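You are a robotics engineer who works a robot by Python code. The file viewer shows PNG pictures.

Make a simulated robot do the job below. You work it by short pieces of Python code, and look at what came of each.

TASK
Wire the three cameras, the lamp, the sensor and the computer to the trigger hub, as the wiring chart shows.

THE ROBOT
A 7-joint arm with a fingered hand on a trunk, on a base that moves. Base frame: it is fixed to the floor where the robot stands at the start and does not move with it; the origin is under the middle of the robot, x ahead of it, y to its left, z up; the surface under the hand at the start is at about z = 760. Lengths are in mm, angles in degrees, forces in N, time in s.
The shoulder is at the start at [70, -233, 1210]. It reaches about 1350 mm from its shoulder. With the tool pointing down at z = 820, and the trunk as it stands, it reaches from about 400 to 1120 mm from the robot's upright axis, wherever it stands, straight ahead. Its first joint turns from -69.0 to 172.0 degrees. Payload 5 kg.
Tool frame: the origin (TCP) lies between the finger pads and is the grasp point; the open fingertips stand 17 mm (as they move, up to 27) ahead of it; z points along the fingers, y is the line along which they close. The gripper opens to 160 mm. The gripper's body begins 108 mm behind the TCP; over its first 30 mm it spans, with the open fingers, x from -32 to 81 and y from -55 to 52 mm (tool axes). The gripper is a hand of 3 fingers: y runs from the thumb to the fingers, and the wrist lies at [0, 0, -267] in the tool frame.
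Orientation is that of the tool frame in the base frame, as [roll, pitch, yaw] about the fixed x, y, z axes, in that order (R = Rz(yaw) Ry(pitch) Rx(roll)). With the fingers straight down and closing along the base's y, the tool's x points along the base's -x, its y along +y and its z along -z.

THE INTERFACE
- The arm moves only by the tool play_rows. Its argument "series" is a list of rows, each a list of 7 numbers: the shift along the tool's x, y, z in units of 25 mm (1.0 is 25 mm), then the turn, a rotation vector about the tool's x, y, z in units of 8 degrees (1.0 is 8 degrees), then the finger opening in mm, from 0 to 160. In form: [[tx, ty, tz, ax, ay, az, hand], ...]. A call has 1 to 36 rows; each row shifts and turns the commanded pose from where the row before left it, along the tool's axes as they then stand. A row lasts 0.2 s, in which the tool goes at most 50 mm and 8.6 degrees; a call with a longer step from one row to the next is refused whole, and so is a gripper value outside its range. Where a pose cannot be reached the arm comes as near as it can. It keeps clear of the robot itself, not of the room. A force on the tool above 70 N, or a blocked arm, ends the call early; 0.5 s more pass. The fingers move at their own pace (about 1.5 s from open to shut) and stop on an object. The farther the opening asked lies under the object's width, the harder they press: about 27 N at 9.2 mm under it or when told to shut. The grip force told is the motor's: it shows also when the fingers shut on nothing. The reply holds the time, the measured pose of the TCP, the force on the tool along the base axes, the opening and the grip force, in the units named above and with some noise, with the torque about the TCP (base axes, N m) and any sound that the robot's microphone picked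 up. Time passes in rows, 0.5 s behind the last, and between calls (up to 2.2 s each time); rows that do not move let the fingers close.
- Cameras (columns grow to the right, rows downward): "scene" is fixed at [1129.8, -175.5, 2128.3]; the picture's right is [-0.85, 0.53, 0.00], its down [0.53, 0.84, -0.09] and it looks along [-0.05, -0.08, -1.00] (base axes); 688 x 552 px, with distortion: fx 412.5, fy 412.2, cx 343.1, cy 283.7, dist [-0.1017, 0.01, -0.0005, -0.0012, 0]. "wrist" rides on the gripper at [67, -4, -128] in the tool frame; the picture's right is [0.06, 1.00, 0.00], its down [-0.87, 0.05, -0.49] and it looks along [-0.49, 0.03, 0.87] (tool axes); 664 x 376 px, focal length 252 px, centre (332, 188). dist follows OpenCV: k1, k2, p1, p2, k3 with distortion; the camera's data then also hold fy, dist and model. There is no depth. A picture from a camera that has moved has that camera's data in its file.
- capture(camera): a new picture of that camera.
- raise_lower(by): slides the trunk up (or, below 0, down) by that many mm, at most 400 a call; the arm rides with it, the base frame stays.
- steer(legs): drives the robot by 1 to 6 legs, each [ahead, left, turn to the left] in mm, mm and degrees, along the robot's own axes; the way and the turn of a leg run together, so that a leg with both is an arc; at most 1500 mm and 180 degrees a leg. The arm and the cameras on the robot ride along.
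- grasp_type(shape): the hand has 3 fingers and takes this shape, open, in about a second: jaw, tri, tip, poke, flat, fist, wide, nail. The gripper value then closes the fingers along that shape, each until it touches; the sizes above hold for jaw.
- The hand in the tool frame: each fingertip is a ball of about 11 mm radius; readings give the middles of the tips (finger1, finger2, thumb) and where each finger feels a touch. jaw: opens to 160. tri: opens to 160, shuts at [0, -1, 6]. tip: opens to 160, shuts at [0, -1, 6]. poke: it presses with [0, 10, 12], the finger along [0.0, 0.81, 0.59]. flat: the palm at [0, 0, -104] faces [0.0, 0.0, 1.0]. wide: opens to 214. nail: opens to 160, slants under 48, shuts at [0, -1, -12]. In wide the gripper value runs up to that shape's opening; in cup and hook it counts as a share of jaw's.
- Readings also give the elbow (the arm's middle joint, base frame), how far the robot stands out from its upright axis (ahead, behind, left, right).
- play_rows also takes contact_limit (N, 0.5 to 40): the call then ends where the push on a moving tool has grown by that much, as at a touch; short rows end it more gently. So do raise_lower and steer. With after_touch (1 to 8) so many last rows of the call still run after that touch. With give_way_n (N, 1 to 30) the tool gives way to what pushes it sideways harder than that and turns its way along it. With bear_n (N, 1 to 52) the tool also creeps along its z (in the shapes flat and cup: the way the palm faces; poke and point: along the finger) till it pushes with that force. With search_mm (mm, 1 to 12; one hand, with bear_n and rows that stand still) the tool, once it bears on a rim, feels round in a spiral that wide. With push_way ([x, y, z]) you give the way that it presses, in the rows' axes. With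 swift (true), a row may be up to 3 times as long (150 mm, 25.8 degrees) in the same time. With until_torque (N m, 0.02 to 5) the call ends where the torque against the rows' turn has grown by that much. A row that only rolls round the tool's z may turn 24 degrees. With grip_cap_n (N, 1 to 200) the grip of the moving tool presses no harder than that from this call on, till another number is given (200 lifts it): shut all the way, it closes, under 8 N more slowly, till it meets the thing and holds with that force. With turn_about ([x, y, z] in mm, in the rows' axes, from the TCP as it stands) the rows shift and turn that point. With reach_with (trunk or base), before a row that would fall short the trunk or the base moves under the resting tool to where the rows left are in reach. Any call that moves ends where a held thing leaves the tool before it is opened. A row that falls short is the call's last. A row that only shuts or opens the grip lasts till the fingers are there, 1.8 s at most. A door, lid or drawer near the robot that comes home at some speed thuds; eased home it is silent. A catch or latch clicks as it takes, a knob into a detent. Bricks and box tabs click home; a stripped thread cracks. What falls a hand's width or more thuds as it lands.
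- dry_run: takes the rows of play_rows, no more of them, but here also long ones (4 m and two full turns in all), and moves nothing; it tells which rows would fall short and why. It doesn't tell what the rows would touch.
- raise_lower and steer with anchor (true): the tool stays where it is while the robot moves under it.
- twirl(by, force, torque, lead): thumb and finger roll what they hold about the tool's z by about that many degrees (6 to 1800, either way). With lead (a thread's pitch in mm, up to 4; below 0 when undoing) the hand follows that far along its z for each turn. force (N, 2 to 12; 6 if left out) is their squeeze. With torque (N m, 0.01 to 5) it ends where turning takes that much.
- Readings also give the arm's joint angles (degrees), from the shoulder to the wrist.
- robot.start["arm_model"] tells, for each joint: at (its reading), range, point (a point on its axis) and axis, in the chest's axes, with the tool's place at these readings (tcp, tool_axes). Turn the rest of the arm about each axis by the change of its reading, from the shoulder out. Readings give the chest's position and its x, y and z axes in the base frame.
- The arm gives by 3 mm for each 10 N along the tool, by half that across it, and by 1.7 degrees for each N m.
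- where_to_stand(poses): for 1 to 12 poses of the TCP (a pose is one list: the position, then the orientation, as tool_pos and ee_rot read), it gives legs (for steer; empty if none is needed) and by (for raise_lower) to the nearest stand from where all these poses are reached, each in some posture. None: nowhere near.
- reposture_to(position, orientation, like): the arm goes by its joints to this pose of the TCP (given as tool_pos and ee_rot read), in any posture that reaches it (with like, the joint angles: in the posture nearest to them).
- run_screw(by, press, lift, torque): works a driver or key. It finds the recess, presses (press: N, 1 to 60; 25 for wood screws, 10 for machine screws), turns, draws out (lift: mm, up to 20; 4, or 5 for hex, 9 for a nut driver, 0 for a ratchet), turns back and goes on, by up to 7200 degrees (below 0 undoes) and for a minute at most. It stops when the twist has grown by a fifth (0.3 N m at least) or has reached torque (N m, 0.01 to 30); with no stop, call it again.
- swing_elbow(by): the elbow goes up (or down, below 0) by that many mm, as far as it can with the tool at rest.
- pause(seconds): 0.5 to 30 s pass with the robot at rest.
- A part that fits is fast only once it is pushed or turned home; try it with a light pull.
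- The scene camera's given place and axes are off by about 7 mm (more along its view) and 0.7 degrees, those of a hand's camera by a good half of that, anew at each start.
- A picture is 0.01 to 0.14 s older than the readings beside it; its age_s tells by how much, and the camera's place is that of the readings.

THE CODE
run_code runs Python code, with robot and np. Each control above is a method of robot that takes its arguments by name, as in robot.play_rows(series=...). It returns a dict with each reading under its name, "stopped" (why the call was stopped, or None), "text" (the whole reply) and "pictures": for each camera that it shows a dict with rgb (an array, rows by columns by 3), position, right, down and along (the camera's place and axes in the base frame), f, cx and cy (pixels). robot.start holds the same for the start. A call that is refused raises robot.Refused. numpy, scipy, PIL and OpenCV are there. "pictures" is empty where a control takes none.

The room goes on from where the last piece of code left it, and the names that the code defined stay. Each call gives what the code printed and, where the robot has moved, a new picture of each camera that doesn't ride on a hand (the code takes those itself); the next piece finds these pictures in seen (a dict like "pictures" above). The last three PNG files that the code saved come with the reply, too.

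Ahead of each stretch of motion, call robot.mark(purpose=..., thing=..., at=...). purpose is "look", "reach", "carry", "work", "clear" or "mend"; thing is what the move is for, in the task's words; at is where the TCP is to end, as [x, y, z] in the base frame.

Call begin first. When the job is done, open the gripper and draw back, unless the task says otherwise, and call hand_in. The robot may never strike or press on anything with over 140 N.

Request:
begin()

```text
The code runs in /workdir/runs/start0.
time_s: 0.0
tool_pos: [618.9, -314.8, 1146.8]
ee_rot: [179.9, -0.1, 180.0]
wrist_force: [-0.3, -0.1, -0.5]
moment: [-0.02, -0.01, 0.0]
width: 160.0
finger_force: 0.1
shape: jaw
fingertips: [[15.4, 90.3, 6.8], [-15.0, 89.5, 6.8], [-0.1, -92.1, 5.2]]
joint angles: [-19.4, 144.5, 29.1, 120.8, -57.3, 40.1, 67.0]
elbow: [255.1, -544.3, 1638.7]
trunk travel left (down, up): [-600.0, 340.0]
robot x, y, heading: [2.3, -3.3, -0.0]
stands out: [683.0, 280.0, 280.0, 648.0]
chest position: [3.2, -5.2, 1209.7]
chest axes: [[1.0, 0.0, -0.0031], [0.0, 1.0, 0.0041], [0.0031, -0.0041, 1.0]]
at 0 s; pictures: scene
```

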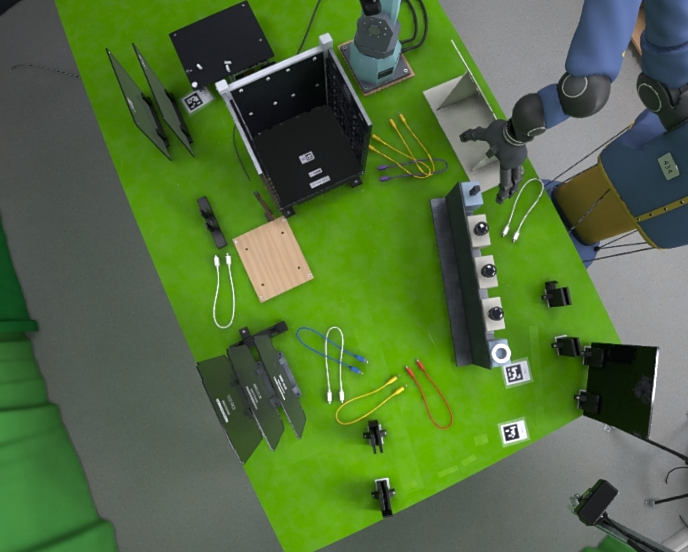

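```python
import numpy as np, cv2
from PIL import Image
print({k:v for k,v in robot.start.items() if k not in('pictures','text')})
print(robot.start['pictures'].keys())
for k,p in robot.start['pictures'].items():
    print(k,{a:b for a,b in p.items() if a!='rgb'})
r=robot.capture(camera='wrist')
print(r['text'])
w=r['pictures']['wrist']
print({a:b for a,b in w.items() if a!='rgb'})
Image.fromarray(w['rgb']).resize((1328,752),Image.LANCZOS).save('w.png')
s=robot.start['pictures']['scene']
Image.fromarray(s['rgb']).resize((688*2,552*2),Image.LANCZOS).save('s.png')
Image.fromarray(s['rgb'][80:440,380:620]).resize((240*4,360*4),Image.LANCZOS).save('s2.png')
```

```text
{'stopped': None, 'time_s': 0.0, 'tool_pos': [618.9, -314.8, 1146.8], 'ee_rot': [179.9, -0.1, 180.0], 'wrist_force': [-0.3, -0.1, -0.5], 'moment': [-0.02, -0.01, 0.0], 'width': 160.0, 'finger_force': 0.1, 'shape': 'jaw', 'fingertips': [[15.4, 90.3, 6.8], [-15.0, 89.5, 6.8], [-0.1, -92.1, 5.2]], 'joint angles': [-19.4, 144.5, 29.1, 120.8, -57.3, 40.1, 67.0], 'elbow': [255.1, -544.3, 1638.7], 'trunk travel left (down, up)': [-600.0, 340.0], 'robot x, y, heading': [2.3, -3.3, -0.0], 'stands out': [683.0, 280.0, 280.0, 648.0], 'chest position': [3.2, -5.2, 1209.7], 'chest axes': [[1.0, 0.0, -0.0031], [0.0, 1.0, 0.0041], [0.0031, -0.0041, 1.0]], 'arm_model': {'at': [-19.41, 144.48, 29.06, 120.78, -57.31, 40.13, 67.01], 'range': [[-66.0, 170.0], [-23.0, 147.0], [-147.0, 147.0], [2.0, 144.0], [-84.0, 84.0], [-115.0, 115.0], [-172.0, 172.0]], 'point': [[66.3, -140.3, 1.3], [66.3, -228.2, 1.7], [111.4, -325.6, 131.6], [251.5, -537.8, 433.7], [554.3, -279.4, 282.5], [610.6, -303.7, 210.9], [610.9, -304.1, 155.9]], 'axis': [[0.0, -1.0, 0.0041], [-0.9442, 0.0014, 0.3295], [0.2682, -0.5778, 0.7709], [-0.2913, 0.7141, 0.6366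], [0.7003, -0.2942, 0.6504], [0.3912, 0.9203, -0.0049], [0.0053, -0.0076, -1.0]], 'slides': [False, False, False, False, False, False, False], 'tcp': [612.0, -305.7, -55.8], 'tool_axes': [[-1.0, 0.0006, -0.0053], [0.0006, 1.0, -0.0076], [0.0053, -0.0076, -1.0]]}}
dict_keys(['scene', 'wrist'])
scene {'position': array([1129.8, -175.5, 2128.3]), 'right': array([-0.8473,  0.5311,  0.    ]), 'down': array([ 0.5288,  0.8437, -0.0922]), 'along': array([-0.0489, -0.0781, -0.9957]), 'f': 412.5, 'cx': 343.1, 'cy': 283.7, 'fy': 412.2, 'dist': array([-0.1017,  0.01  , -0.0005, -0.0012,  0.    ]), 'model': 'radial', 'age_s': 0.042}
wrist {'position': array([ 551.8, -319.6, 1274.5]), 'right': array([-0.0611,  0.9981,  0.0012]), 'down': array([0.8693, 0.0527, 0.4913]), 'along': array([ 0.4903,  0.0311, -0.871 ]), 'f': 251.5, 'cx': 332.0, 'cy': 188.0, 'age_s': 0.042}
taken
{'position': array([ 551.8, -319.6, 1274.5]), 'right': array([-0.0611,  0.9981,  0.0012]), 'down': array([0.8693, 0.0527, 0.4913]), 'along': array([ 0.4903,  0.0311, -0.871 ]), 'f': 251.5, 'cx': 332.0, 'cy': 188.0, 'age_s': 0.042}
at 0 s; pictures: w.png, s.png, s2.png
```

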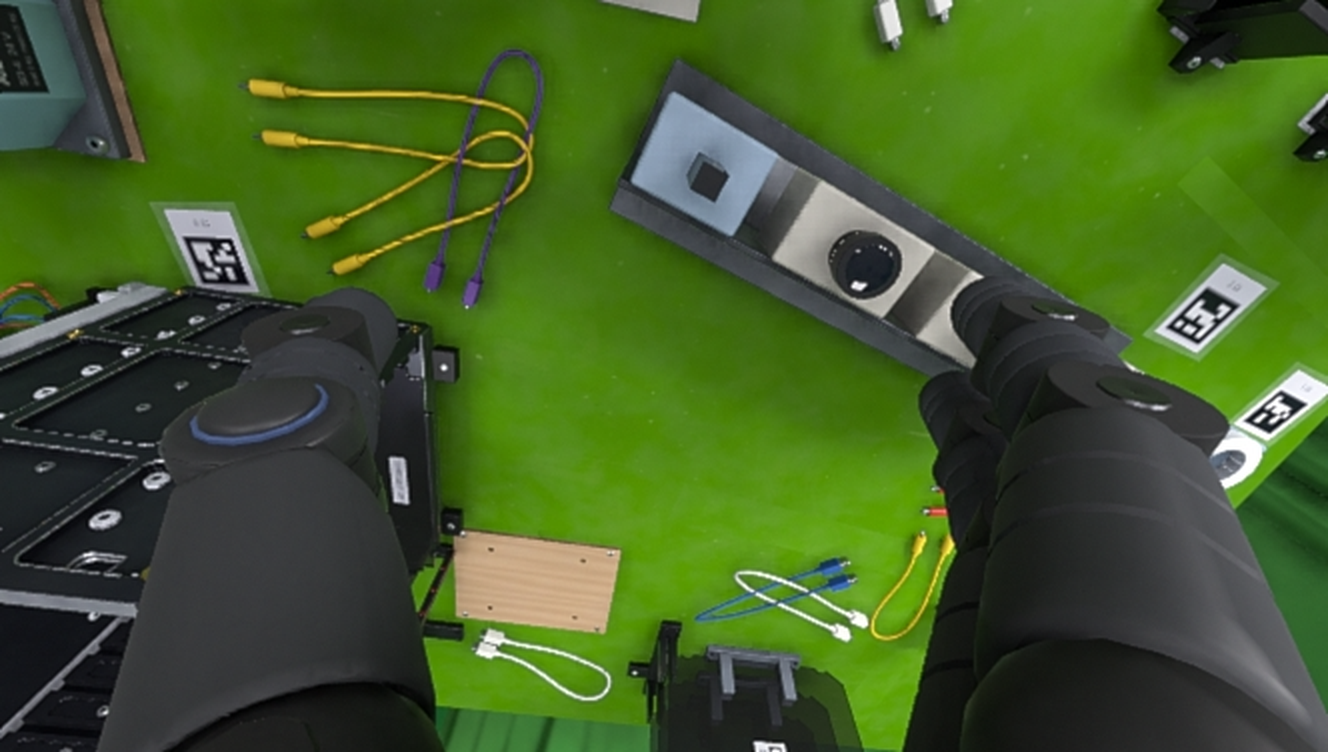

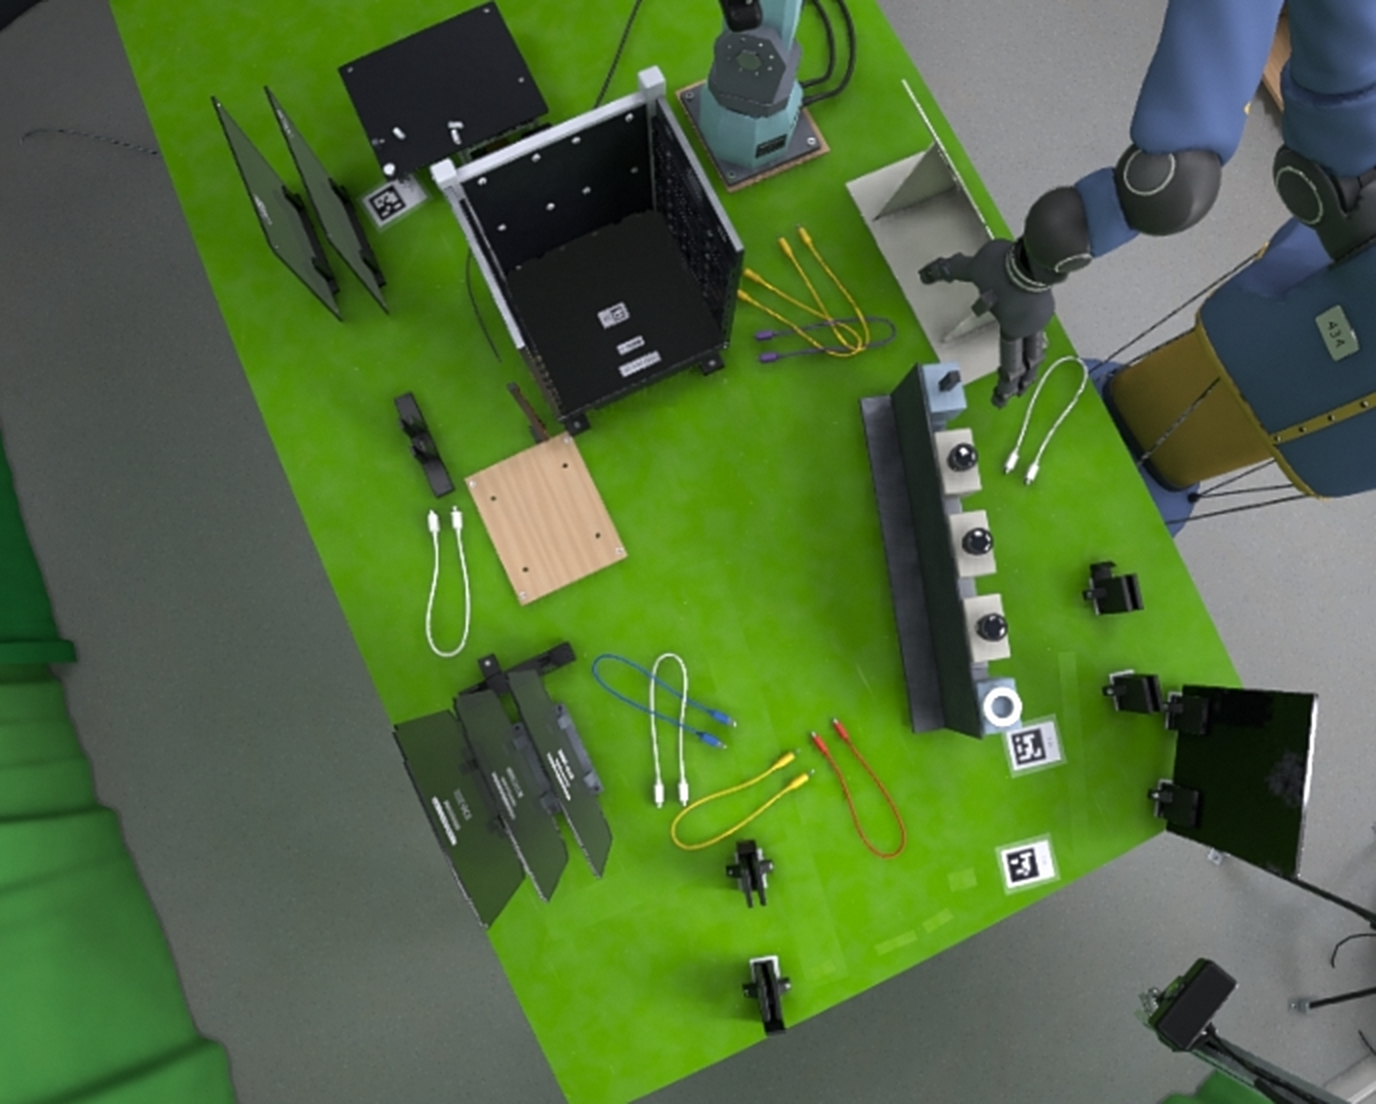

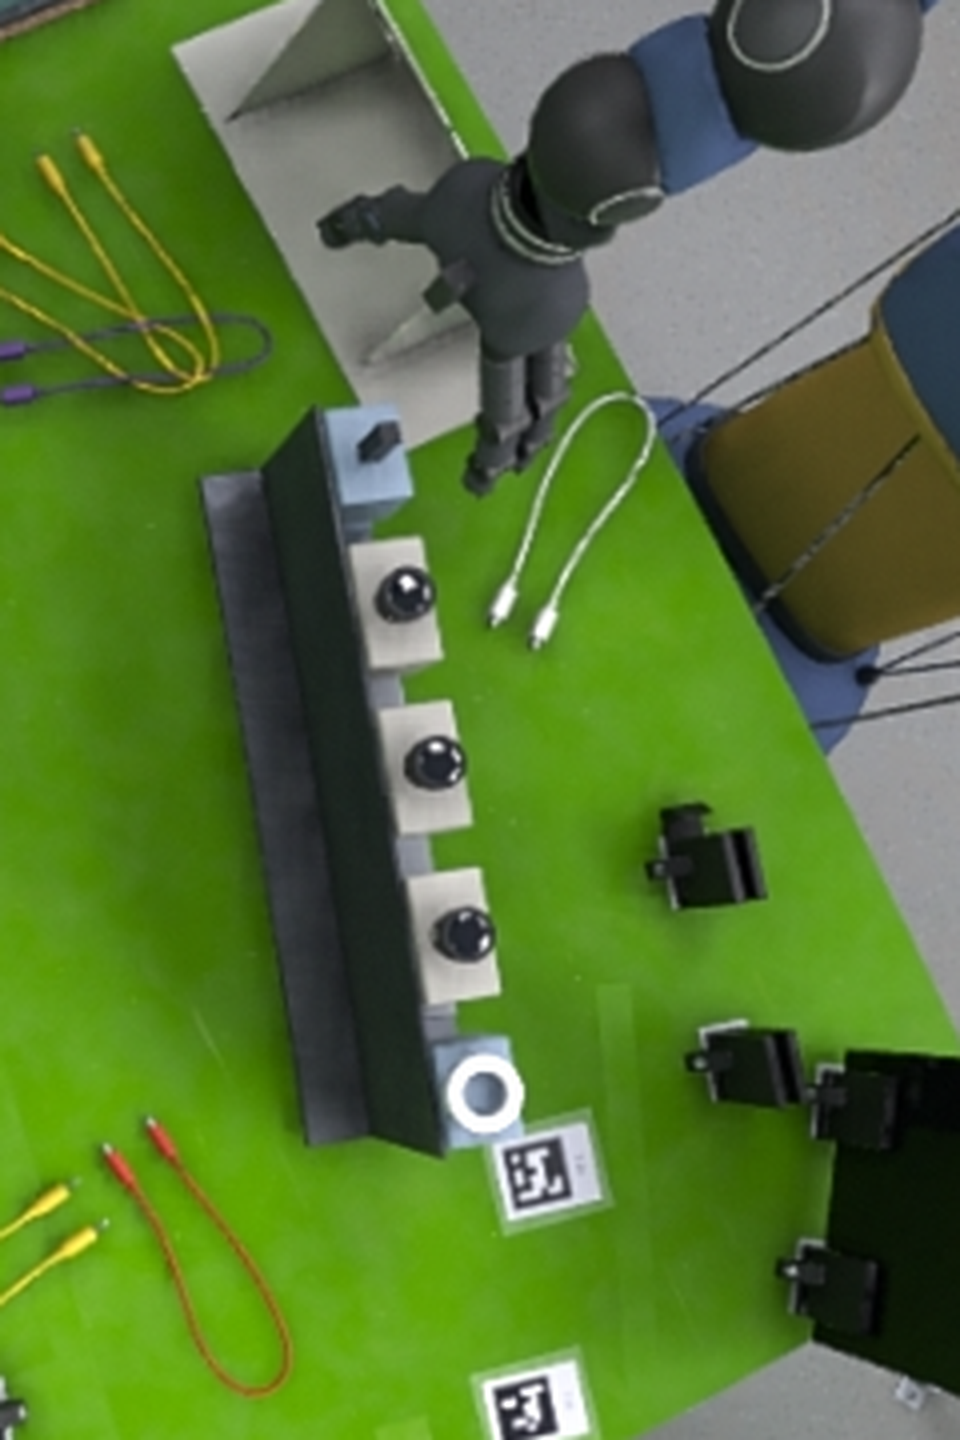

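```python
from scipy.spatial.transform import Rotation as Rot
np.set_printoptions(precision=1,suppress=True,linewidth=160)
def camR(p):
    R=np.array([p['right'],p['down'],p['along']],float).T
    u,s_,vt=np.linalg.svd(R); return u@vt
def ray(p,u,v):
    if 'dist' in p:
        K=np.array([[p['f'],0,p['cx']],[0,p['fy'],p['cy']],[0,0,1]])
        x,y=cv2.undistortPoints(np.array([[[u,v]]],float),K,np.array(p['dist'],float))[0,0]
    else:
        x,y=(u-p['cx'])/p['f'],(v-p['cy'])/p['f']
    d=camR(p)@np.array([x,y,1.]); return np.array(p['position'],float),d/np.linalg.norm(d)
def onz(p,u,v,z):
    o,d=ray(p,u,v); return o+d*(z-o[2])/d[2]
def onplane(p,u,v,p0,n):
    o,d=ray(p,u,v); return o+d*np.dot(np.array(p0)-o,n)/np.dot(d,n)
def proj(p,X):
    X=np.atleast_2d(np.array(X,float)); c=(X-np.array(p['position']))@camR(p)
    x,y=c[:,0]/c[:,2],c[:,1]/c[:,2]
    if 'dist' in p:
        k1,k2,p1,p2,k3=p['dist']; r2=x*x+y*y; k=1+k1*r2+k2*r2**2+k3*r2**3
        x,y=x*k+2*p1*x*y+p2*(r2+2*x*x), y*k+p1*(r2+2*y*y)+2*p2*x*y
        return np.c_[p['f']*x+p['cx'],p['fy']*y+p['cy']]
    return np.c_[p['f']*x+p['cx'],p['f']*y+p['cy']]
def tri(obs):
    A=np.zeros((3,3));b=np.zeros(3)
    for p,u,v in obs:
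        o,d=ray(p,u,v);M=np.eye(3)-np.outer(d,d);A+=M;b+=M@o
    X=np.linalg.solve(A,b)
    return X,[float(np.linalg.norm(np.cross(X-ray(p,u,v)[0],ray(p,u,v)[1]))) for p,u,v in obs]
S0=s;W0=w
def ortho(p,z,x0,x1,y0,y1,res=1.0):
    # up = +x, left = +y
    xs=np.arange(x1,x0,-res);ys=np.arange(y1,y0,-res)
    XX,YY=np.meshgrid(xs,ys,indexing='ij')
    uv=proj(p,np.c_[XX.ravel(),YY.ravel(),np.full(XX.size,z)]).astype(np.float32).reshape(len(xs),len(ys),2)
    im=cv2.remap(p['rgb'],uv[...,0],uv[...,1],cv2.INTER_CUBIC)
    im=np.ascontiguousarray(im)
    for x in range(int(np.ceil(x0/100))*100,int(x1)+1,100):
        r_=int((x1-x)/res); cv2.line(im,(0,r_),(12,r_),(255,255,255),1);cv2.putText(im,str(x),(14,r_+4),0,0.45,(255,255,255),1)
        for y in range(int(np.ceil(y0/100))*100,int(y1)+1,100):
            c_=int((y1-y)/res); cv2.drawMarker(im,(c_,r_),(255,255,255),0,6,1)
    for y in range(int(np.ceil(y0/100))*100,int(y1)+1,100):
        c_=int((y1-y)/res); cv2.putText(im,str(y),(c_-15,im.shape[0]-8),0,0.45,(255,255,255),1)
    return im
Image.fromarray(ortho(S0,760,200,1800,-1200,700,1.4)).save('o.png')
for name,a,b in [('sensor top',(950/2,381/2),(708/2,180/2)),('cam1 lens',(963/2,457/2),(866/2,268/2)),('purple1',(765/2,335/2),(434/2,276/2)),('purple2',(768/2,357/2),(472/2,291/2)),('rack corner',(862/2,398/2),(611/2,208/2)),('rack top',(919/2,363/2),(622/2,180/2)),('white',(1011/2,461/2),(888/2,20/2))]:
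    print(name,tri([(S0,*a),(W0,*b)]))
```

```text
sensor top (array([ 595.4, -292.5,  962. ]), [1.8168762730674304, 1.816876273067409])
cam1 lens (array([ 642.5, -187.3,  961.6]), [2.738818458513829, 2.738818458513706])
purple1 (array([ 734.1, -550.6,  762.7]), [0.7889804212926644, 0.7889804212925068])
purple2 (array([ 750.1, -515.1,  758.2]), [1.384926517398724, 1.3849265173986394])
rack corner (array([ 653.7, -367. ,  764.8]), [2.2531078099392845, 2.2531078099394986])
rack top (array([ 603.6, -345.1,  924.3]), [1.495346121729708, 1.495346121729685])
white (array([ 490.9, -139.3,  764.6]), [3.953002354714927, 3.9530023547148403])
at 0 s; pictures: o.png
```

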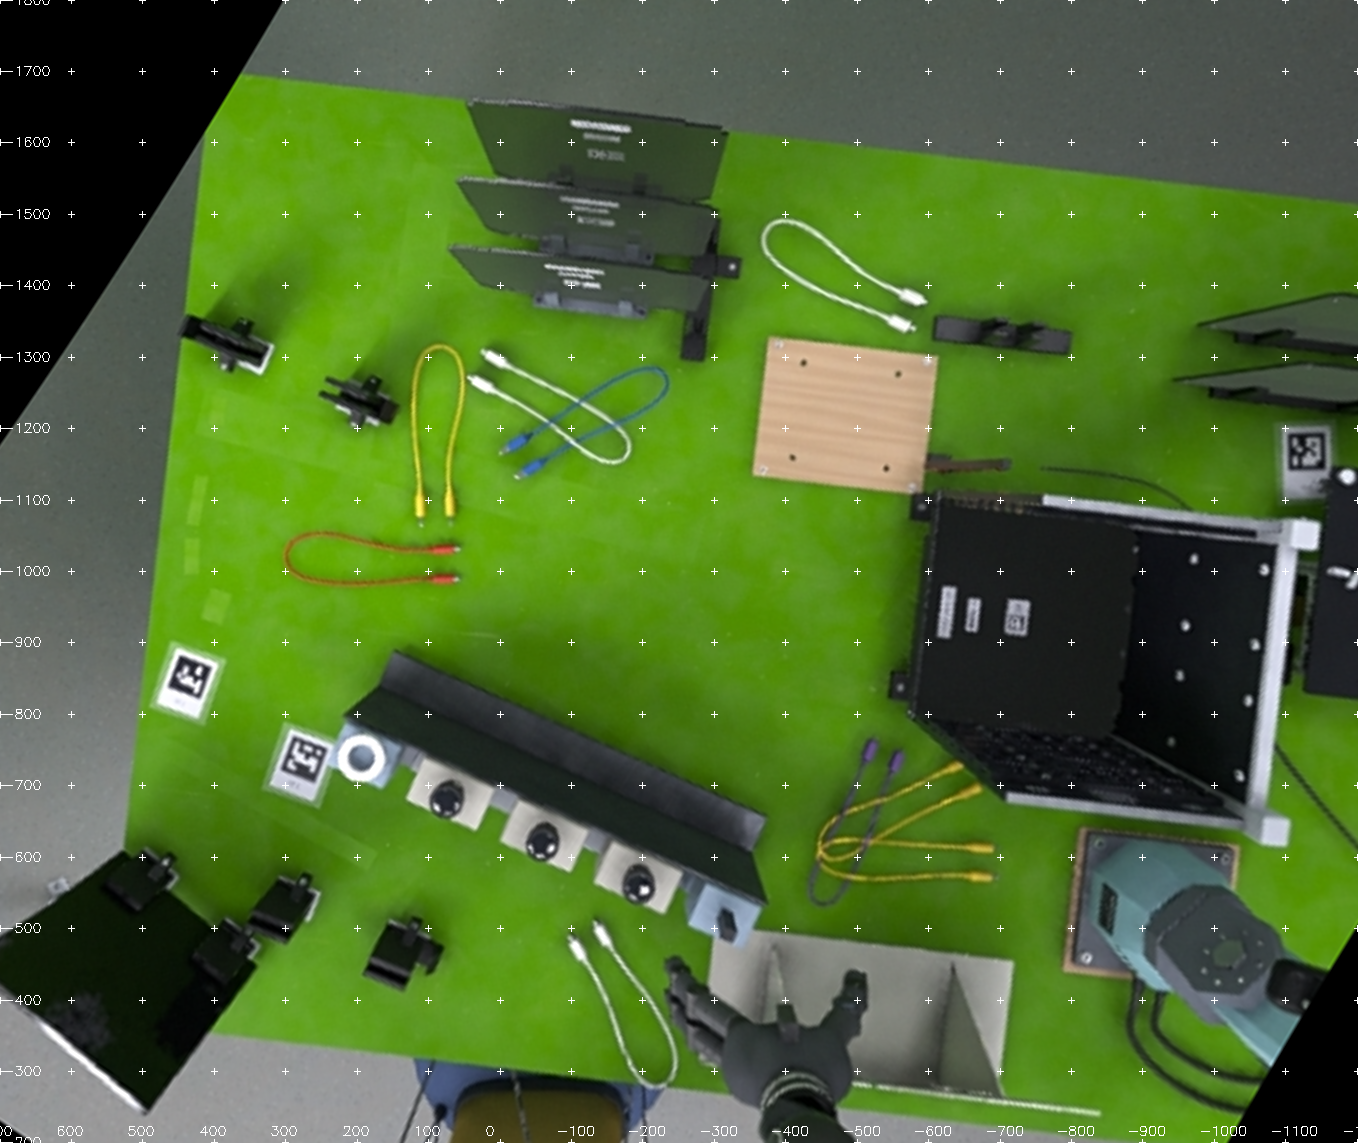

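```python
from scipy.spatial.transform import Slerp
def RE(e): return Rot.from_euler('xyz',e,degrees=True).as_matrix()
def ER(R): return Rot.from_matrix(R).as_euler('xyz',degrees=True)
def Rz(a): return Rot.from_euler('z',a,degrees=True).as_matrix()
def Ry(a): return Rot.from_euler('y',a,degrees=True).as_matrix()
def Rx(a): return Rot.from_euler('x',a,degrees=True).as_matrix()
RD=np.diag([-1.,1,-1])
def ori(yaw,tilt=0,side=0):
    # fingers down, leaning toward heading 'yaw' by tilt; camera on the rear side
    return Rz(yaw)@Ry(-tilt)@Rx(side)@RD
class St: pass
st=St(); st.p=np.array(robot.start['tool_pos']); st.R=RE(robot.start['ee_rot']); st.g=160.; st.last=robot.start
def plan(wps,v=40.,w=7.,blend=40.,acc=12.,p0=None,R0=None,g0=None):
    """wps: list of (p,R,grip); returns list of poses per row"""
    P=[np.array(st.p if p0 is None else p0,float)];Rs=[st.R if R0 is None else R0];G=[st.g if g0 is None else g0]
    for p,R,g in wps:
        P.append(P[-1] if p is None else np.array(p,float));Rs.append(Rs[-1] if R is None else R);G.append(G[-1] if g is None else g)
    P=np.array(P);q=Rot.from_matrix(np.array(Rs))
    L=[max(np.linalg.norm(P[i+1]-P[i]),np.degrees((q[i].inv()*q[i+1]).magnitude())*v/w,1e-3) for i in range(len(P)-1)]
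    T=np.r_[0,np.cumsum(L)];sl=Slerp(T,q)
    def lin(t):
        t=min(max(t,0),T[-1]);return np.array([np.interp(t,T,P[:,k]) for k in range(3)]),sl(t)
    def at(t):
        for i in range(1,len(T)-1):
            b=min(blend,L[i-1]*0.5,L[i]*0.5)
            if abs(t-T[i])<b:
                u=(t-T[i]+b)/(2*b);(pa,qa),(pb,qb),(pc,qc)=lin(T[i]-b),lin(T[i]),lin(T[i]+b)
                p=(1-u)**2*pa+2*u*(1-u)*pb+u*u*pc
                rv=(1-u)**2*(qb.inv()*qa).as_rotvec()+u*u*(qb.inv()*qc).as_rotvec()
                return p,qb*Rot.from_rotvec(rv)
        return lin(t)
    n=1
    while True:
        sp=np.array([min(v,acc*(i+1),acc*(n-i)) for i in range(n)])
        if sp.sum()>=T[-1]-1e-9:break
        n+=1
    ts=np.cumsum(sp)/sp.sum()*T[-1]
    out=[]
    for t in ts:
        p,qq=at(t);out.append((p,qq.as_matrix(),float(np.interp(t,T,G))))
    return out
def torows(poses,p0=None,R0=None):
    p=np.array(st.p if p0 is None else p0,float);R=st.R if R0 is None else R0;rows=[]
    for p1,R1,g in poses:
        t=R.T@(p1-p)/25;a=np.degrees(Rot.from_matrix(R.T@R1).as_rotvec())/8
        rows.append([float(x) for x in (*t,*a,g)]);p,R=p1,R1
    return rows
def dry(wps,**k):
    rows=torows(plan(wps,**k),k.get('p0'),k.get('R0'))
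    if len(rows)>36: rows=torows([(np.array(p,float),R,st.g) for p,R,g in wps])
    r=robot.dry_run(series=rows);print(len(rows),r['text']);return r
for p,R in [((230,-560,980),ori(0,20)),((230,-620,980),ori(10,20)),((230,-560,980),ori(0,35)),((230,-560,1000),ori(0,0))]:
    print(p);dry([((300,-520,1130),ori(0,5),160),(p,R,160)])
print(robot.where_to_stand(poses=[[230,-560,980,*ER(ori(0,20))]])['text'])
Image.fromarray(ortho(S0,0,-600,2400,-1800,1500,3)).save('o.png')
```

```text
(230, -560, 980)
17 would fall short: row 11, 12, 13, 14, 15, 16, 17 (row 11: joint 2, 4 at its end (1 is at the shoulder); short by 36.0 mm and 1.0 degrees; the last pose is in reach with the trunk moved by -250.0 mm; with reach_with the robot looks for a place from which the rows are in reach)
fingertips at the last pose, as now bent (base frame): [[217.0, -470.0, 969.0], [246.0, -470.0, 979.0], [231.0, -652.0, 977.0]]
(230, -620, 980)
17 would fall short: row 10, 11, 12, 13, 14, 15, 16, 17 (row 10: joint 2, 4 at its end (1 is at the shoulder); short by 20.0 mm and 0.0 degrees; another posture of the arm reaches the last pose; with reach_with the robot looks for a place from which the rows are in reach)
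fingertips at the last pose, as now bent (base frame): [[202.0, -533.0, 970.0], [230.0, -528.0, 980.0], [247.0, -709.0, 977.0]]
(230, -560, 980)
17 would fall short: row 11, 12, 13, 14, 15, 16, 17 (row 11: joint 2, 4 at its end (1 is at the shoulder); short by 36.0 mm and 2.0 degrees; the last pose is in reach with the trunk moved by 250.0 mm; with reach_with the robot looks for a place from which the rows are in reach)
fingertips at the last pose, as now bent (base frame): [[221.0, -469.0, 967.0], [246.0, -469.0, 984.0], [232.0, -651.0, 977.0]]
(230, -560, 1000)
16 would fall short: row 10, 11, 12, 13, 14, 15 (row 10: joint 2, 4 at its end (1 is at the shoulder); short by 19.0 mm and 0.0 degrees; the last pose is in reach with the trunk moved by -150.0 mm; with reach_with the robot looks for a place from which the rows are in reach)
fingertips at the last pose, as now bent (base frame): [[214.0, -470.0, 994.0], [244.0, -470.0, 994.0], [229.0, -652.0, 996.0]]
legs: [[0.0, 75.0, 0.0]]
by: 0.0
at 0 s; pictures: scene, o.png
```

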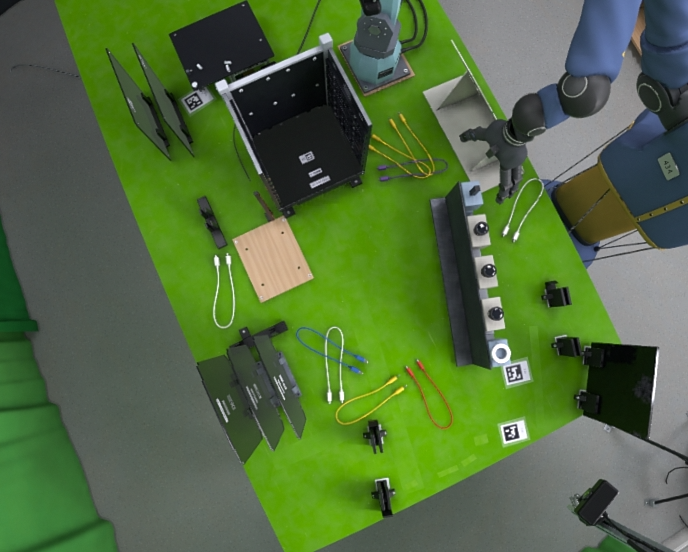

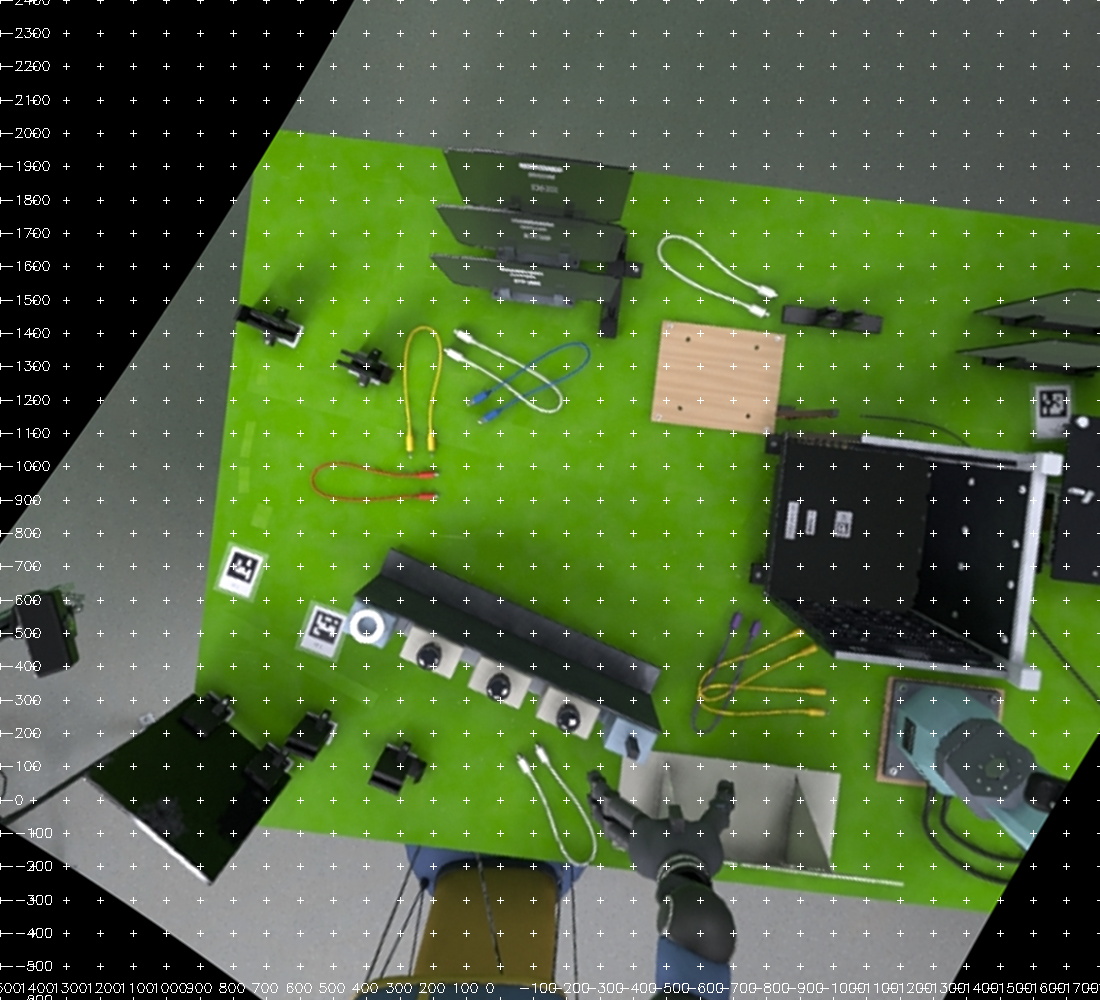

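```python
AM=robot.start['arm_model']
from scipy.optimize import least_squares
AX=np.array(AM['axis']);AX/=np.linalg.norm(AX,axis=1)[:,None];PT=np.array(AM['point']);Q0=np.array(AM['at']);RNG=np.array(AM['range'])
def fk(q,chest=None,cR=None):
    R=np.eye(3);t=np.zeros(3);pts=[]
    for i in range(7):
        pts.append(R@PT[i]+t)
        Ri=Rot.from_rotvec(AX[i]*np.radians(q[i]-Q0[i])).as_matrix()
        t=R@(PT[i]-Ri@PT[i])+t;R=R@Ri
    p=R@np.array(AM['tcp'])+t;Rt=R@np.array(AM['tool_axes']).T
    if chest is None: chest=np.array(st.last['chest position']);cR=np.array(st.last['chest axes']).T
    return cR@p+chest,cR@Rt,np.array(pts)@cR.T+chest
p,R,pts=fk(Q0);print(p,ER(R));print(pts)
print(np.linalg.norm(pts[3]-pts[1]),np.linalg.norm(pts[5]-pts[3]))
def tst(wps):
    rows=torows(plan(wps))
    r=robot.dry_run(series=rows[:36]);print(len(rows),r['text'].split('\n')[0][:260])
for p,R in [((250,-600,1060),ori(15,0)),((250,-640,1040),ori(20,0)),((270,-620,1060),ori(20,-5)),((250,-560,1100),ori(0,0)),((250,-660,1020),ori(25,5))]:
    print(p,end=' ');tst([((430,-580,1140),ori(5,0),160),(p,R,160)])
```

```text
[ 615.  -310.7 1150.7] [-179.8    0.1  180. ]
[[  69.5 -145.5 1210.2]
 [  69.5 -233.4 1210.3]
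 [ 115.  -331.3 1339.6]
 [ 256.  -544.8 1640.4]
 [ 558.4 -285.8 1489.3]
 [ 614.5 -309.8 1417.5]
 [ 614.6 -309.9 1362.5]]
562.8352592229725 483.1115761562053
(250, -600, 1060) 16 every row is in reach
(250, -640, 1040) 16 every row is in reach
(270, -620, 1060) 16 every row is in reach
(250, -560, 1100) 16 would fall short: row 16 (row 16: joint 2, 4 at its end (1 is at the shoulder); short by 7.0 mm and 0.0 degrees; the last pose is in reach with the trunk moved by -50.0 mm; with reach_with the robot looks for a place from which the rows are in reach)
(250, -660, 1020) 17 every row is in reach
at 0 s; pictures: scene
```

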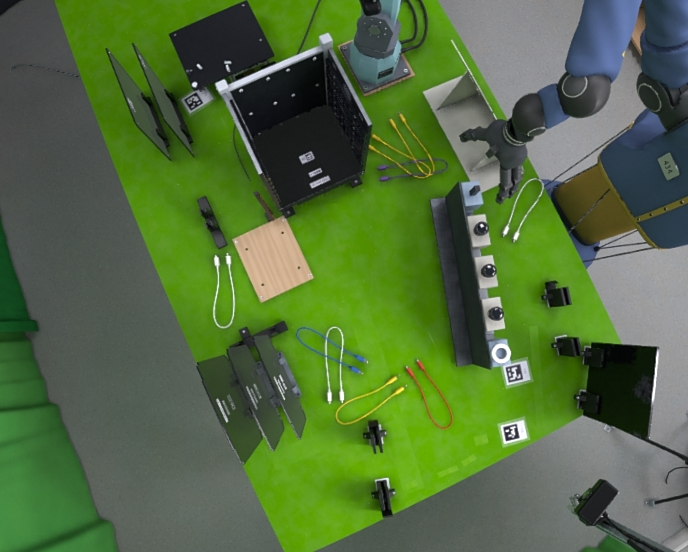

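```python
_p0=np.array(robot.start['tool_pos']);_R0=RE(robot.start['ee_rot'])
CAMT=_R0.T@(np.array(W0['position'])-_p0);CAMR=_R0.T@camR(W0)
print(CAMT,np.round(CAMR,3).tolist())
def vcam(p,R):
    Rc=R@CAMR;return dict(position=np.array(p)+R@CAMT,right=Rc[:,0],down=Rc[:,1],along=Rc[:,2],f=251.5,cx=332,cy=188)
chart=np.array([[300,-295,765],[262,-700,765],[425,-310,980],[385,-715,980]])
for p,R in [((250,-620,1040),ori(20,0)),((280,-600,1050),ori(10,12,12)),((290,-600,1060),ori(5,15,12)),((290,-620,1040),ori(10,15,15)),((280,-620,1030),ori(10,20,15)),((300,-590,1070),ori(0,12,12))]:
    c=vcam(p,R);print(p,c['position'],proj(c,chart).round().tolist(),R[:,2].round(2).tolist(),end=' ');tst([((450,-590,1140),ori(5,5,5),160),(p,R,160)])
```

```text
[  67.3   -4.6 -127.6] [[0.061, -0.869, -0.492], [0.998, 0.054, 0.03], [0.001, -0.493, 0.87]]
(250, -620, 1040) [ 188.3 -647.3 1167.6] [[481.0, 195.0], [280.0, 82.0], [493.0, 348.0], [184.0, 231.0]] [0.0, 0.0, -1.0] 17 every row is in reach
(280, -600, 1050) [ 195.2 -646.4 1157.1] [[457.0, 104.0], [215.0, 13.0], [480.0, 242.0], [163.0, 209.0]] [0.16, 0.24, -0.96] 16 every row is in reach
(290, -600, 1060) [ 196.  -639.3 1162.2] [[469.0, 73.0], [212.0, -6.0], [495.0, 215.0], [176.0, 195.0]] [0.23, 0.23, -0.94] 15 every row is in reach
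(290, -620, 1040) [ 201.4 -673.7 1140.5] [[461.0, 93.0], [217.0, -7.0], [485.0, 231.0], [177.0, 209.0]] [0.2, 0.3, -0.93] 16 every row is in reach
(280, -620, 1030) [ 183.1 -675.1 1121.7] [[466.0, 86.0], [212.0, -21.0], [480.0, 229.0], [176.0, 215.0]] [0.28, 0.31, -0.91] 16 every row is in reach
(300, -590, 1070) [ 208.4 -621.  1177.1] [[468.0, 58.0], [204.0, 6.0], [507.0, 199.0], [177.0, 194.0]] [0.2, 0.21, -0.96] 15 every row is in reach
at 0 s; pictures: scene
```

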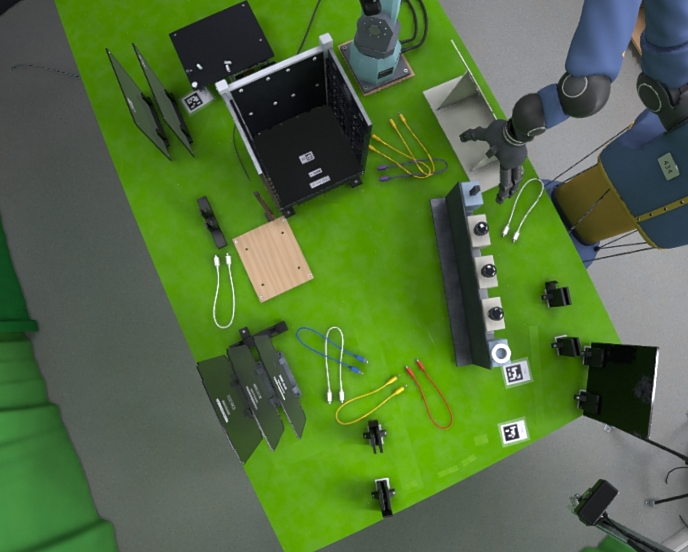

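```python
def show(r):
    print('t',r['time_s'],'pos',r['tool_pos'],'rot',r['ee_rot'],'F',r['wrist_force'],'M',r['moment'],'w',r['width'],'gf',r['finger_force'],'stop',r['stopped'])
def sync(r=None):
    r=st.last if r is None else r
    st.p=np.array(r['tool_pos'],float);st.R=RE(r['ee_rot'])
def play(poses,quiet=False,**k):
    for i in range(0,len(poses),36):
        ch=poses[i:i+36]
        r=robot.play_rows(series=torows(ch),**k);st.last=r
        st.p,st.R,st.g=np.array(ch[-1][0]),ch[-1][1],ch[-1][2]
        if r['stopped']:
            sync(r);print(r['text']);return r
    if not quiet: show(r)
    return r
def go(wps,v=40.,w=7.,blend=60.,acc=12.,hold=0,**k):
    ps=plan(wps,v,w,blend,acc);ps+= [ps[-1]]*hold
    return play(ps,**k)
def cap(n=1,cam='wrist'):
    ps=[robot.capture(camera=cam)['pictures'][cam] for _ in range(n)]
    p=dict(ps[-1]);p['rgb']=np.mean([x['rgb'] for x in ps],0).round().astype(np.uint8)
    p['position']=np.mean([x['position'] for x in ps],0)
    for k in('right','down','along'):p[k]=np.mean([x[k] for x in ps],0)
    return p
def sv(p,name='w.png',k=2,box=None,flip=False,gam=1):
    im=p['rgb']
    if box is not None: im=im[max(0,box[1]):box[3],max(0,box[0]):box[2]]
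    if gam!=1: im=(255*(im/255.)**gam).astype(np.uint8)
    im=Image.fromarray(im).resize((int(im.shape[1]*k),int(im.shape[0]*k)),Image.LANCZOS)
    if flip: im=im.rotate(180)
    im.save(name)
robot.mark(purpose='look',thing='wiring chart',at=[280,-600,1055])
r=go([((450,-590,1140),ori(5,5,5),160),((280,-600,1055),ori(8,12,14),160)],blend=120)
print(r['text'])
C1=cap(4);sv(C1,'w.png',2.5,flip=True)
```

```text
t 4.3 pos [279.2, -600.0, 1055.3] rot [166.1, 12.2, -172.0] F [0.2, -0.9, 0.4] M [-0.02, 0.02, 0.02] w 160.1 gf 0.0 stop None
time_s: 4.3
tool_pos: [279.2, -600.0, 1055.3]
ee_rot: [166.1, 12.2, -172.0]
wrist_force: [0.2, -0.9, 0.4]
moment: [-0.02, 0.02, 0.02]
width: 160.1
finger_force: 0.0
shape: jaw
fingertips: [[15.2, 90.4, 5.7], [-15.4, 89.9, 5.9], [-0.1, -92.1, 5.2]]
joint angles: [52.5, 135.8, -51.0, 135.9, -61.6, 37.1, 10.8]
elbow: [-219.5, -647.3, 1461.8]
joints allow a turn about the tool's z of: [160.0, -180.0]
trunk travel left (down, up): [-600.0, 340.0]
robot x, y, heading: [2.3, -3.3, -0.0]
stands out: [313.0, 302.0, 280.0, 749.0]
chest position: [-1.4, -6.6, 1210.0]
chest axes: [[1.0, -0.0001, 0.0002], [0.0001, 1.0, 0.0056], [-0.0002, -0.0056, 1.0]]
at 4 s; pictures: scene, w.png
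```

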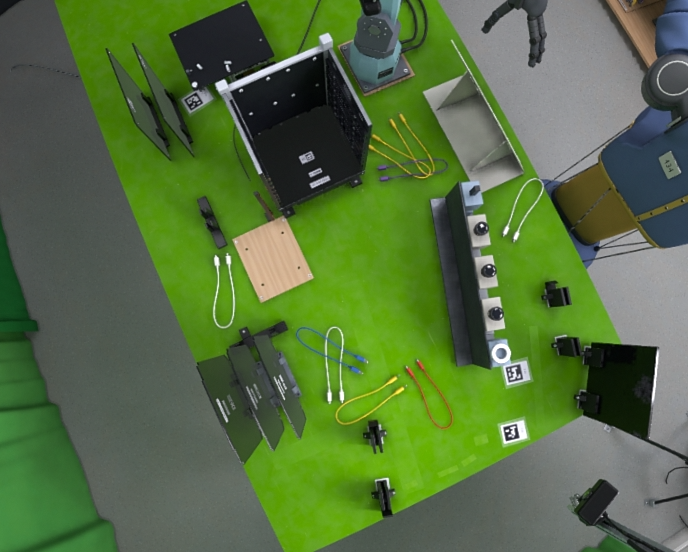

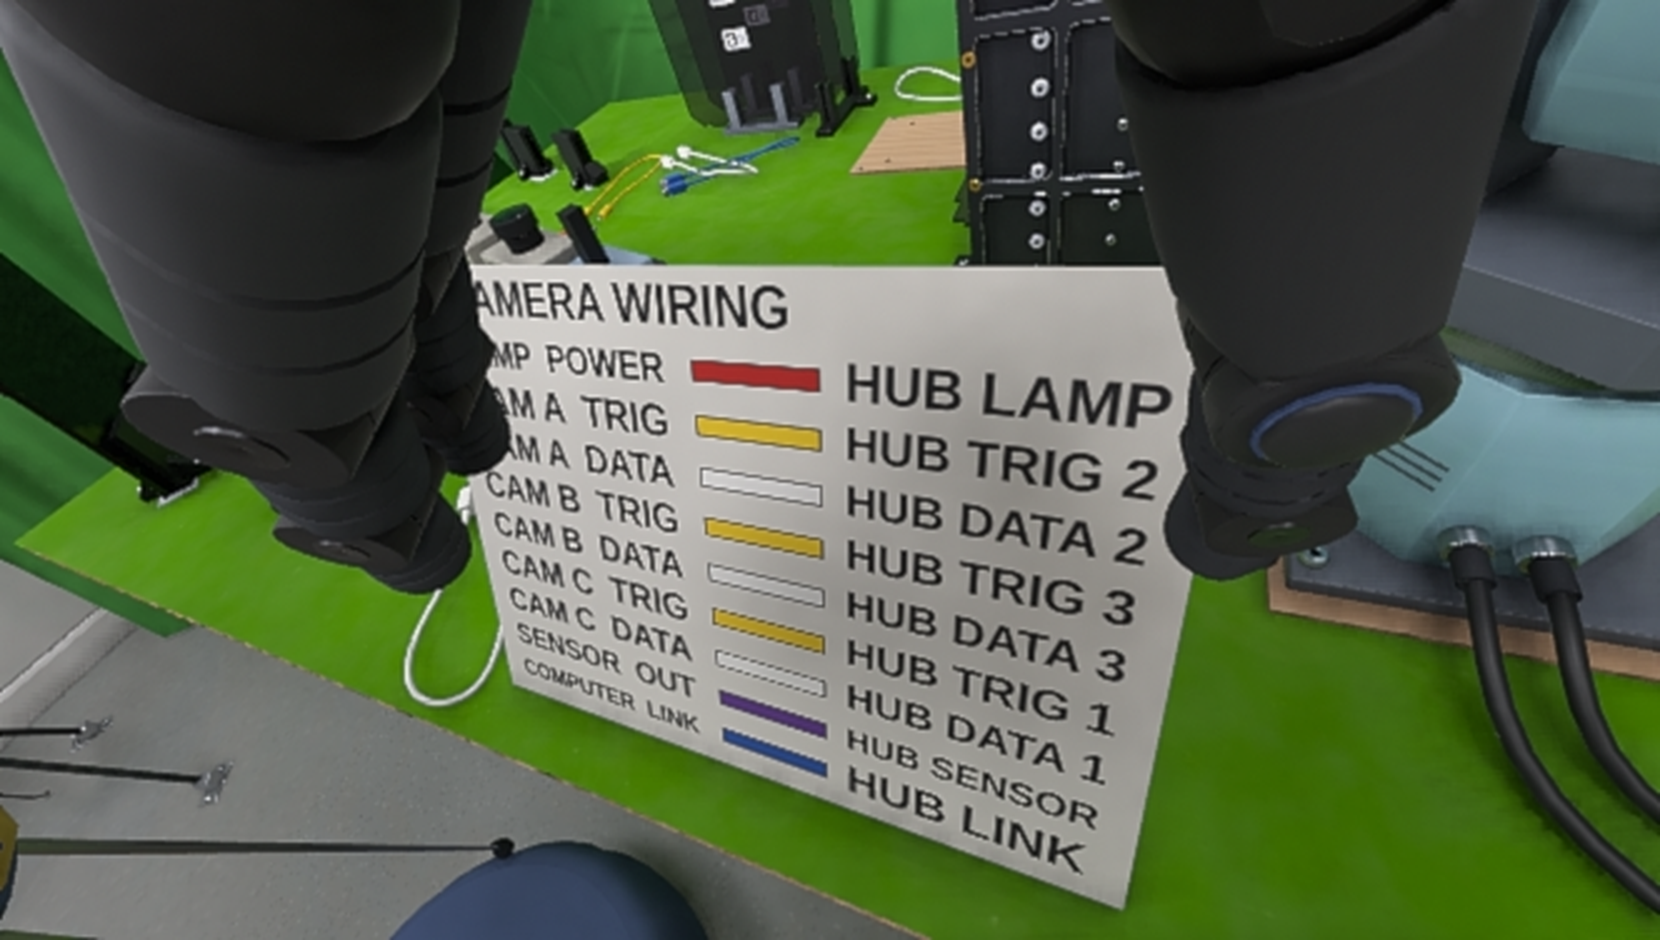

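```python
S1=cap(4,'scene')
def uf(x,y,k=2.5): return 664-x/k-0.5,376-y/k-0.5
print(onz(C1,*uf(1125,908),762),onz(C1,*uf(513,685),762))
a=onz(C1,*uf(1125,908),762);b=onz(C1,*uf(513,685),762)
for z in (980,1000,1020,1040):
    print(z,onz(S1,452,40,z),onz(C1,*uf(1100,266),z),onz(C1,*uf(500,266),z))
print(tri([(S1,950/2,381/2),(W0,708/2,180/2),(C1,*uf(568,208))]))
# rack
print(onz(S1,862/2,398/2,765),onz(S1,912/2,731/2,765),onz(S1,919/2,363/2,924),onz(S1,981/2,738/2,924))
print(onz(W0,678/2,59/2,765),onz(W0,1130/2,340/2,765))
for u,v in [(672,91),(778,155),(632,180),(820,180),(775,250),(930,250)]: print(onz(W0,u/2,v/2,930))
sv(S1,'s.png',4,(480,250,688,460),gam=0.6)
```

```text
[ 258.5 -691.7  762. ] [ 306.4 -268.4  762. ]
980 [ 382.7 -729.6  980. ] [ 485.6 -667.   980. ] [ 535.2 -256.1  980. ]
1000 [ 395.8 -720.  1000. ] [ 453.4 -664.7 1000. ] [ 497.7 -299.1 1000. ]
1020 [ 408.8 -710.3 1020. ] [ 421.3 -662.5 1020. ] [ 460.1 -342.2 1020. ]
1040 [ 421.8 -700.6 1040. ] [ 389.2 -660.3 1040. ] [ 422.5 -385.2 1040. ]
(array([ 597.9, -290.8,  985.9]), [8.285167156757009, 6.668899459554206, 5.689108165500782])
[ 653.9 -369.2  765. ] [891.1 145.5 765. ] [ 603.6 -346.6  924. ] [837.8 172.6 924. ]
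[ 526.2 -308.5  765. ] [760.9 216.4 765. ]
[ 550.8 -314.5  930. ]
[ 581.8 -245.4  930. ]
[ 602.2 -336.8  930. ]
[ 594.8 -215.8  930. ]
[ 641.6 -237.   930. ]
[ 635.1 -130.4  930. ]
at 4 s; pictures: s.png
```

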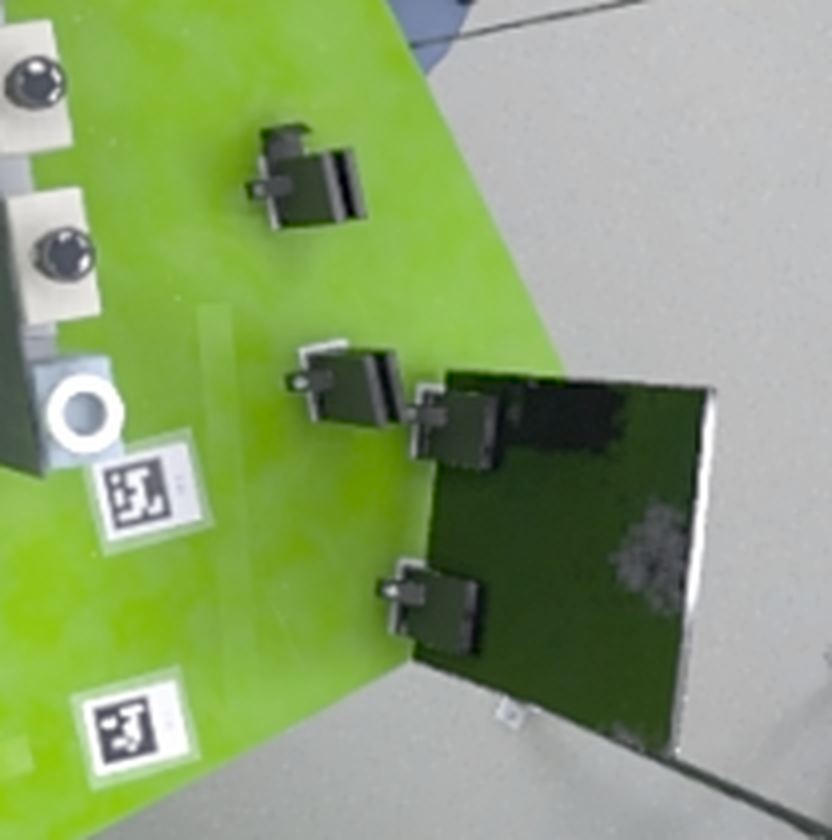

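```python
YAW=-24.5
rack=np.array([[548,-318,930],[783,200,930],[548,-318,765],[783,200,765]])
for p,R in [((515,0,990),ori(YAW,50)),((530,-10,970),ori(YAW,48)),((530,-10,970),ori(YAW,40))]:
    c=vcam(p,R);print(p,c['position'],proj(c,rack).round().tolist(),end=' ');tst([((420,-560,1150),ori(0,10,5),160),((520,-200,1150),ori(-15,30,0),160),(p,R,160)])
```

```text
(515, 0, 990) [ 384.8   54.3 1020.4] [[104.0, 148.0], [558.0, 174.0], [130.0, 31.0], [544.0, 59.0]] 23 would fall short: row 10, 11, 12, 13, 14, 15, 16, 17, 18, 19, 20, 21, 22, 23 (row 10: joint 2, 4 at its end (1 is at the shoulder); short by 20.0 mm and 2.0 degrees; the last pose is in reach with the trunk moved by -100.0 mm; with reach_with the robot looks f
(530, -10, 970) [ 400.8   43.8 1005.3] [[89.0, 164.0], [576.0, 191.0], [122.0, 41.0], [556.0, 71.0]] 23 would fall short: row 10, 11, 12, 13, 14, 15, 16, 17, 18, 19, 20, 21, 22, 23 (row 10: joint 2, 4 at its end (1 is at the shoulder); short by 20.0 mm and 2.0 degrees; the last pose is in reach with the trunk moved by -50.0 mm; with reach_with the robot looks fo
(530, -10, 970) [ 406.5   41.2 1024.5] [[88.0, 183.0], [575.0, 208.0], [134.0, 70.0], [541.0, 97.0]] 23 would fall short: row 10, 11, 12, 13, 14, 15, 16, 17, 18, 19, 20, 21, 22, 23 (row 10: joint 2, 4 at its end (1 is at the shoulder); short by 20.0 mm and 2.0 degrees; another posture of the arm reaches the last pose; with reach_with the robot looks for a place
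at 4 s; pictures: scene
```

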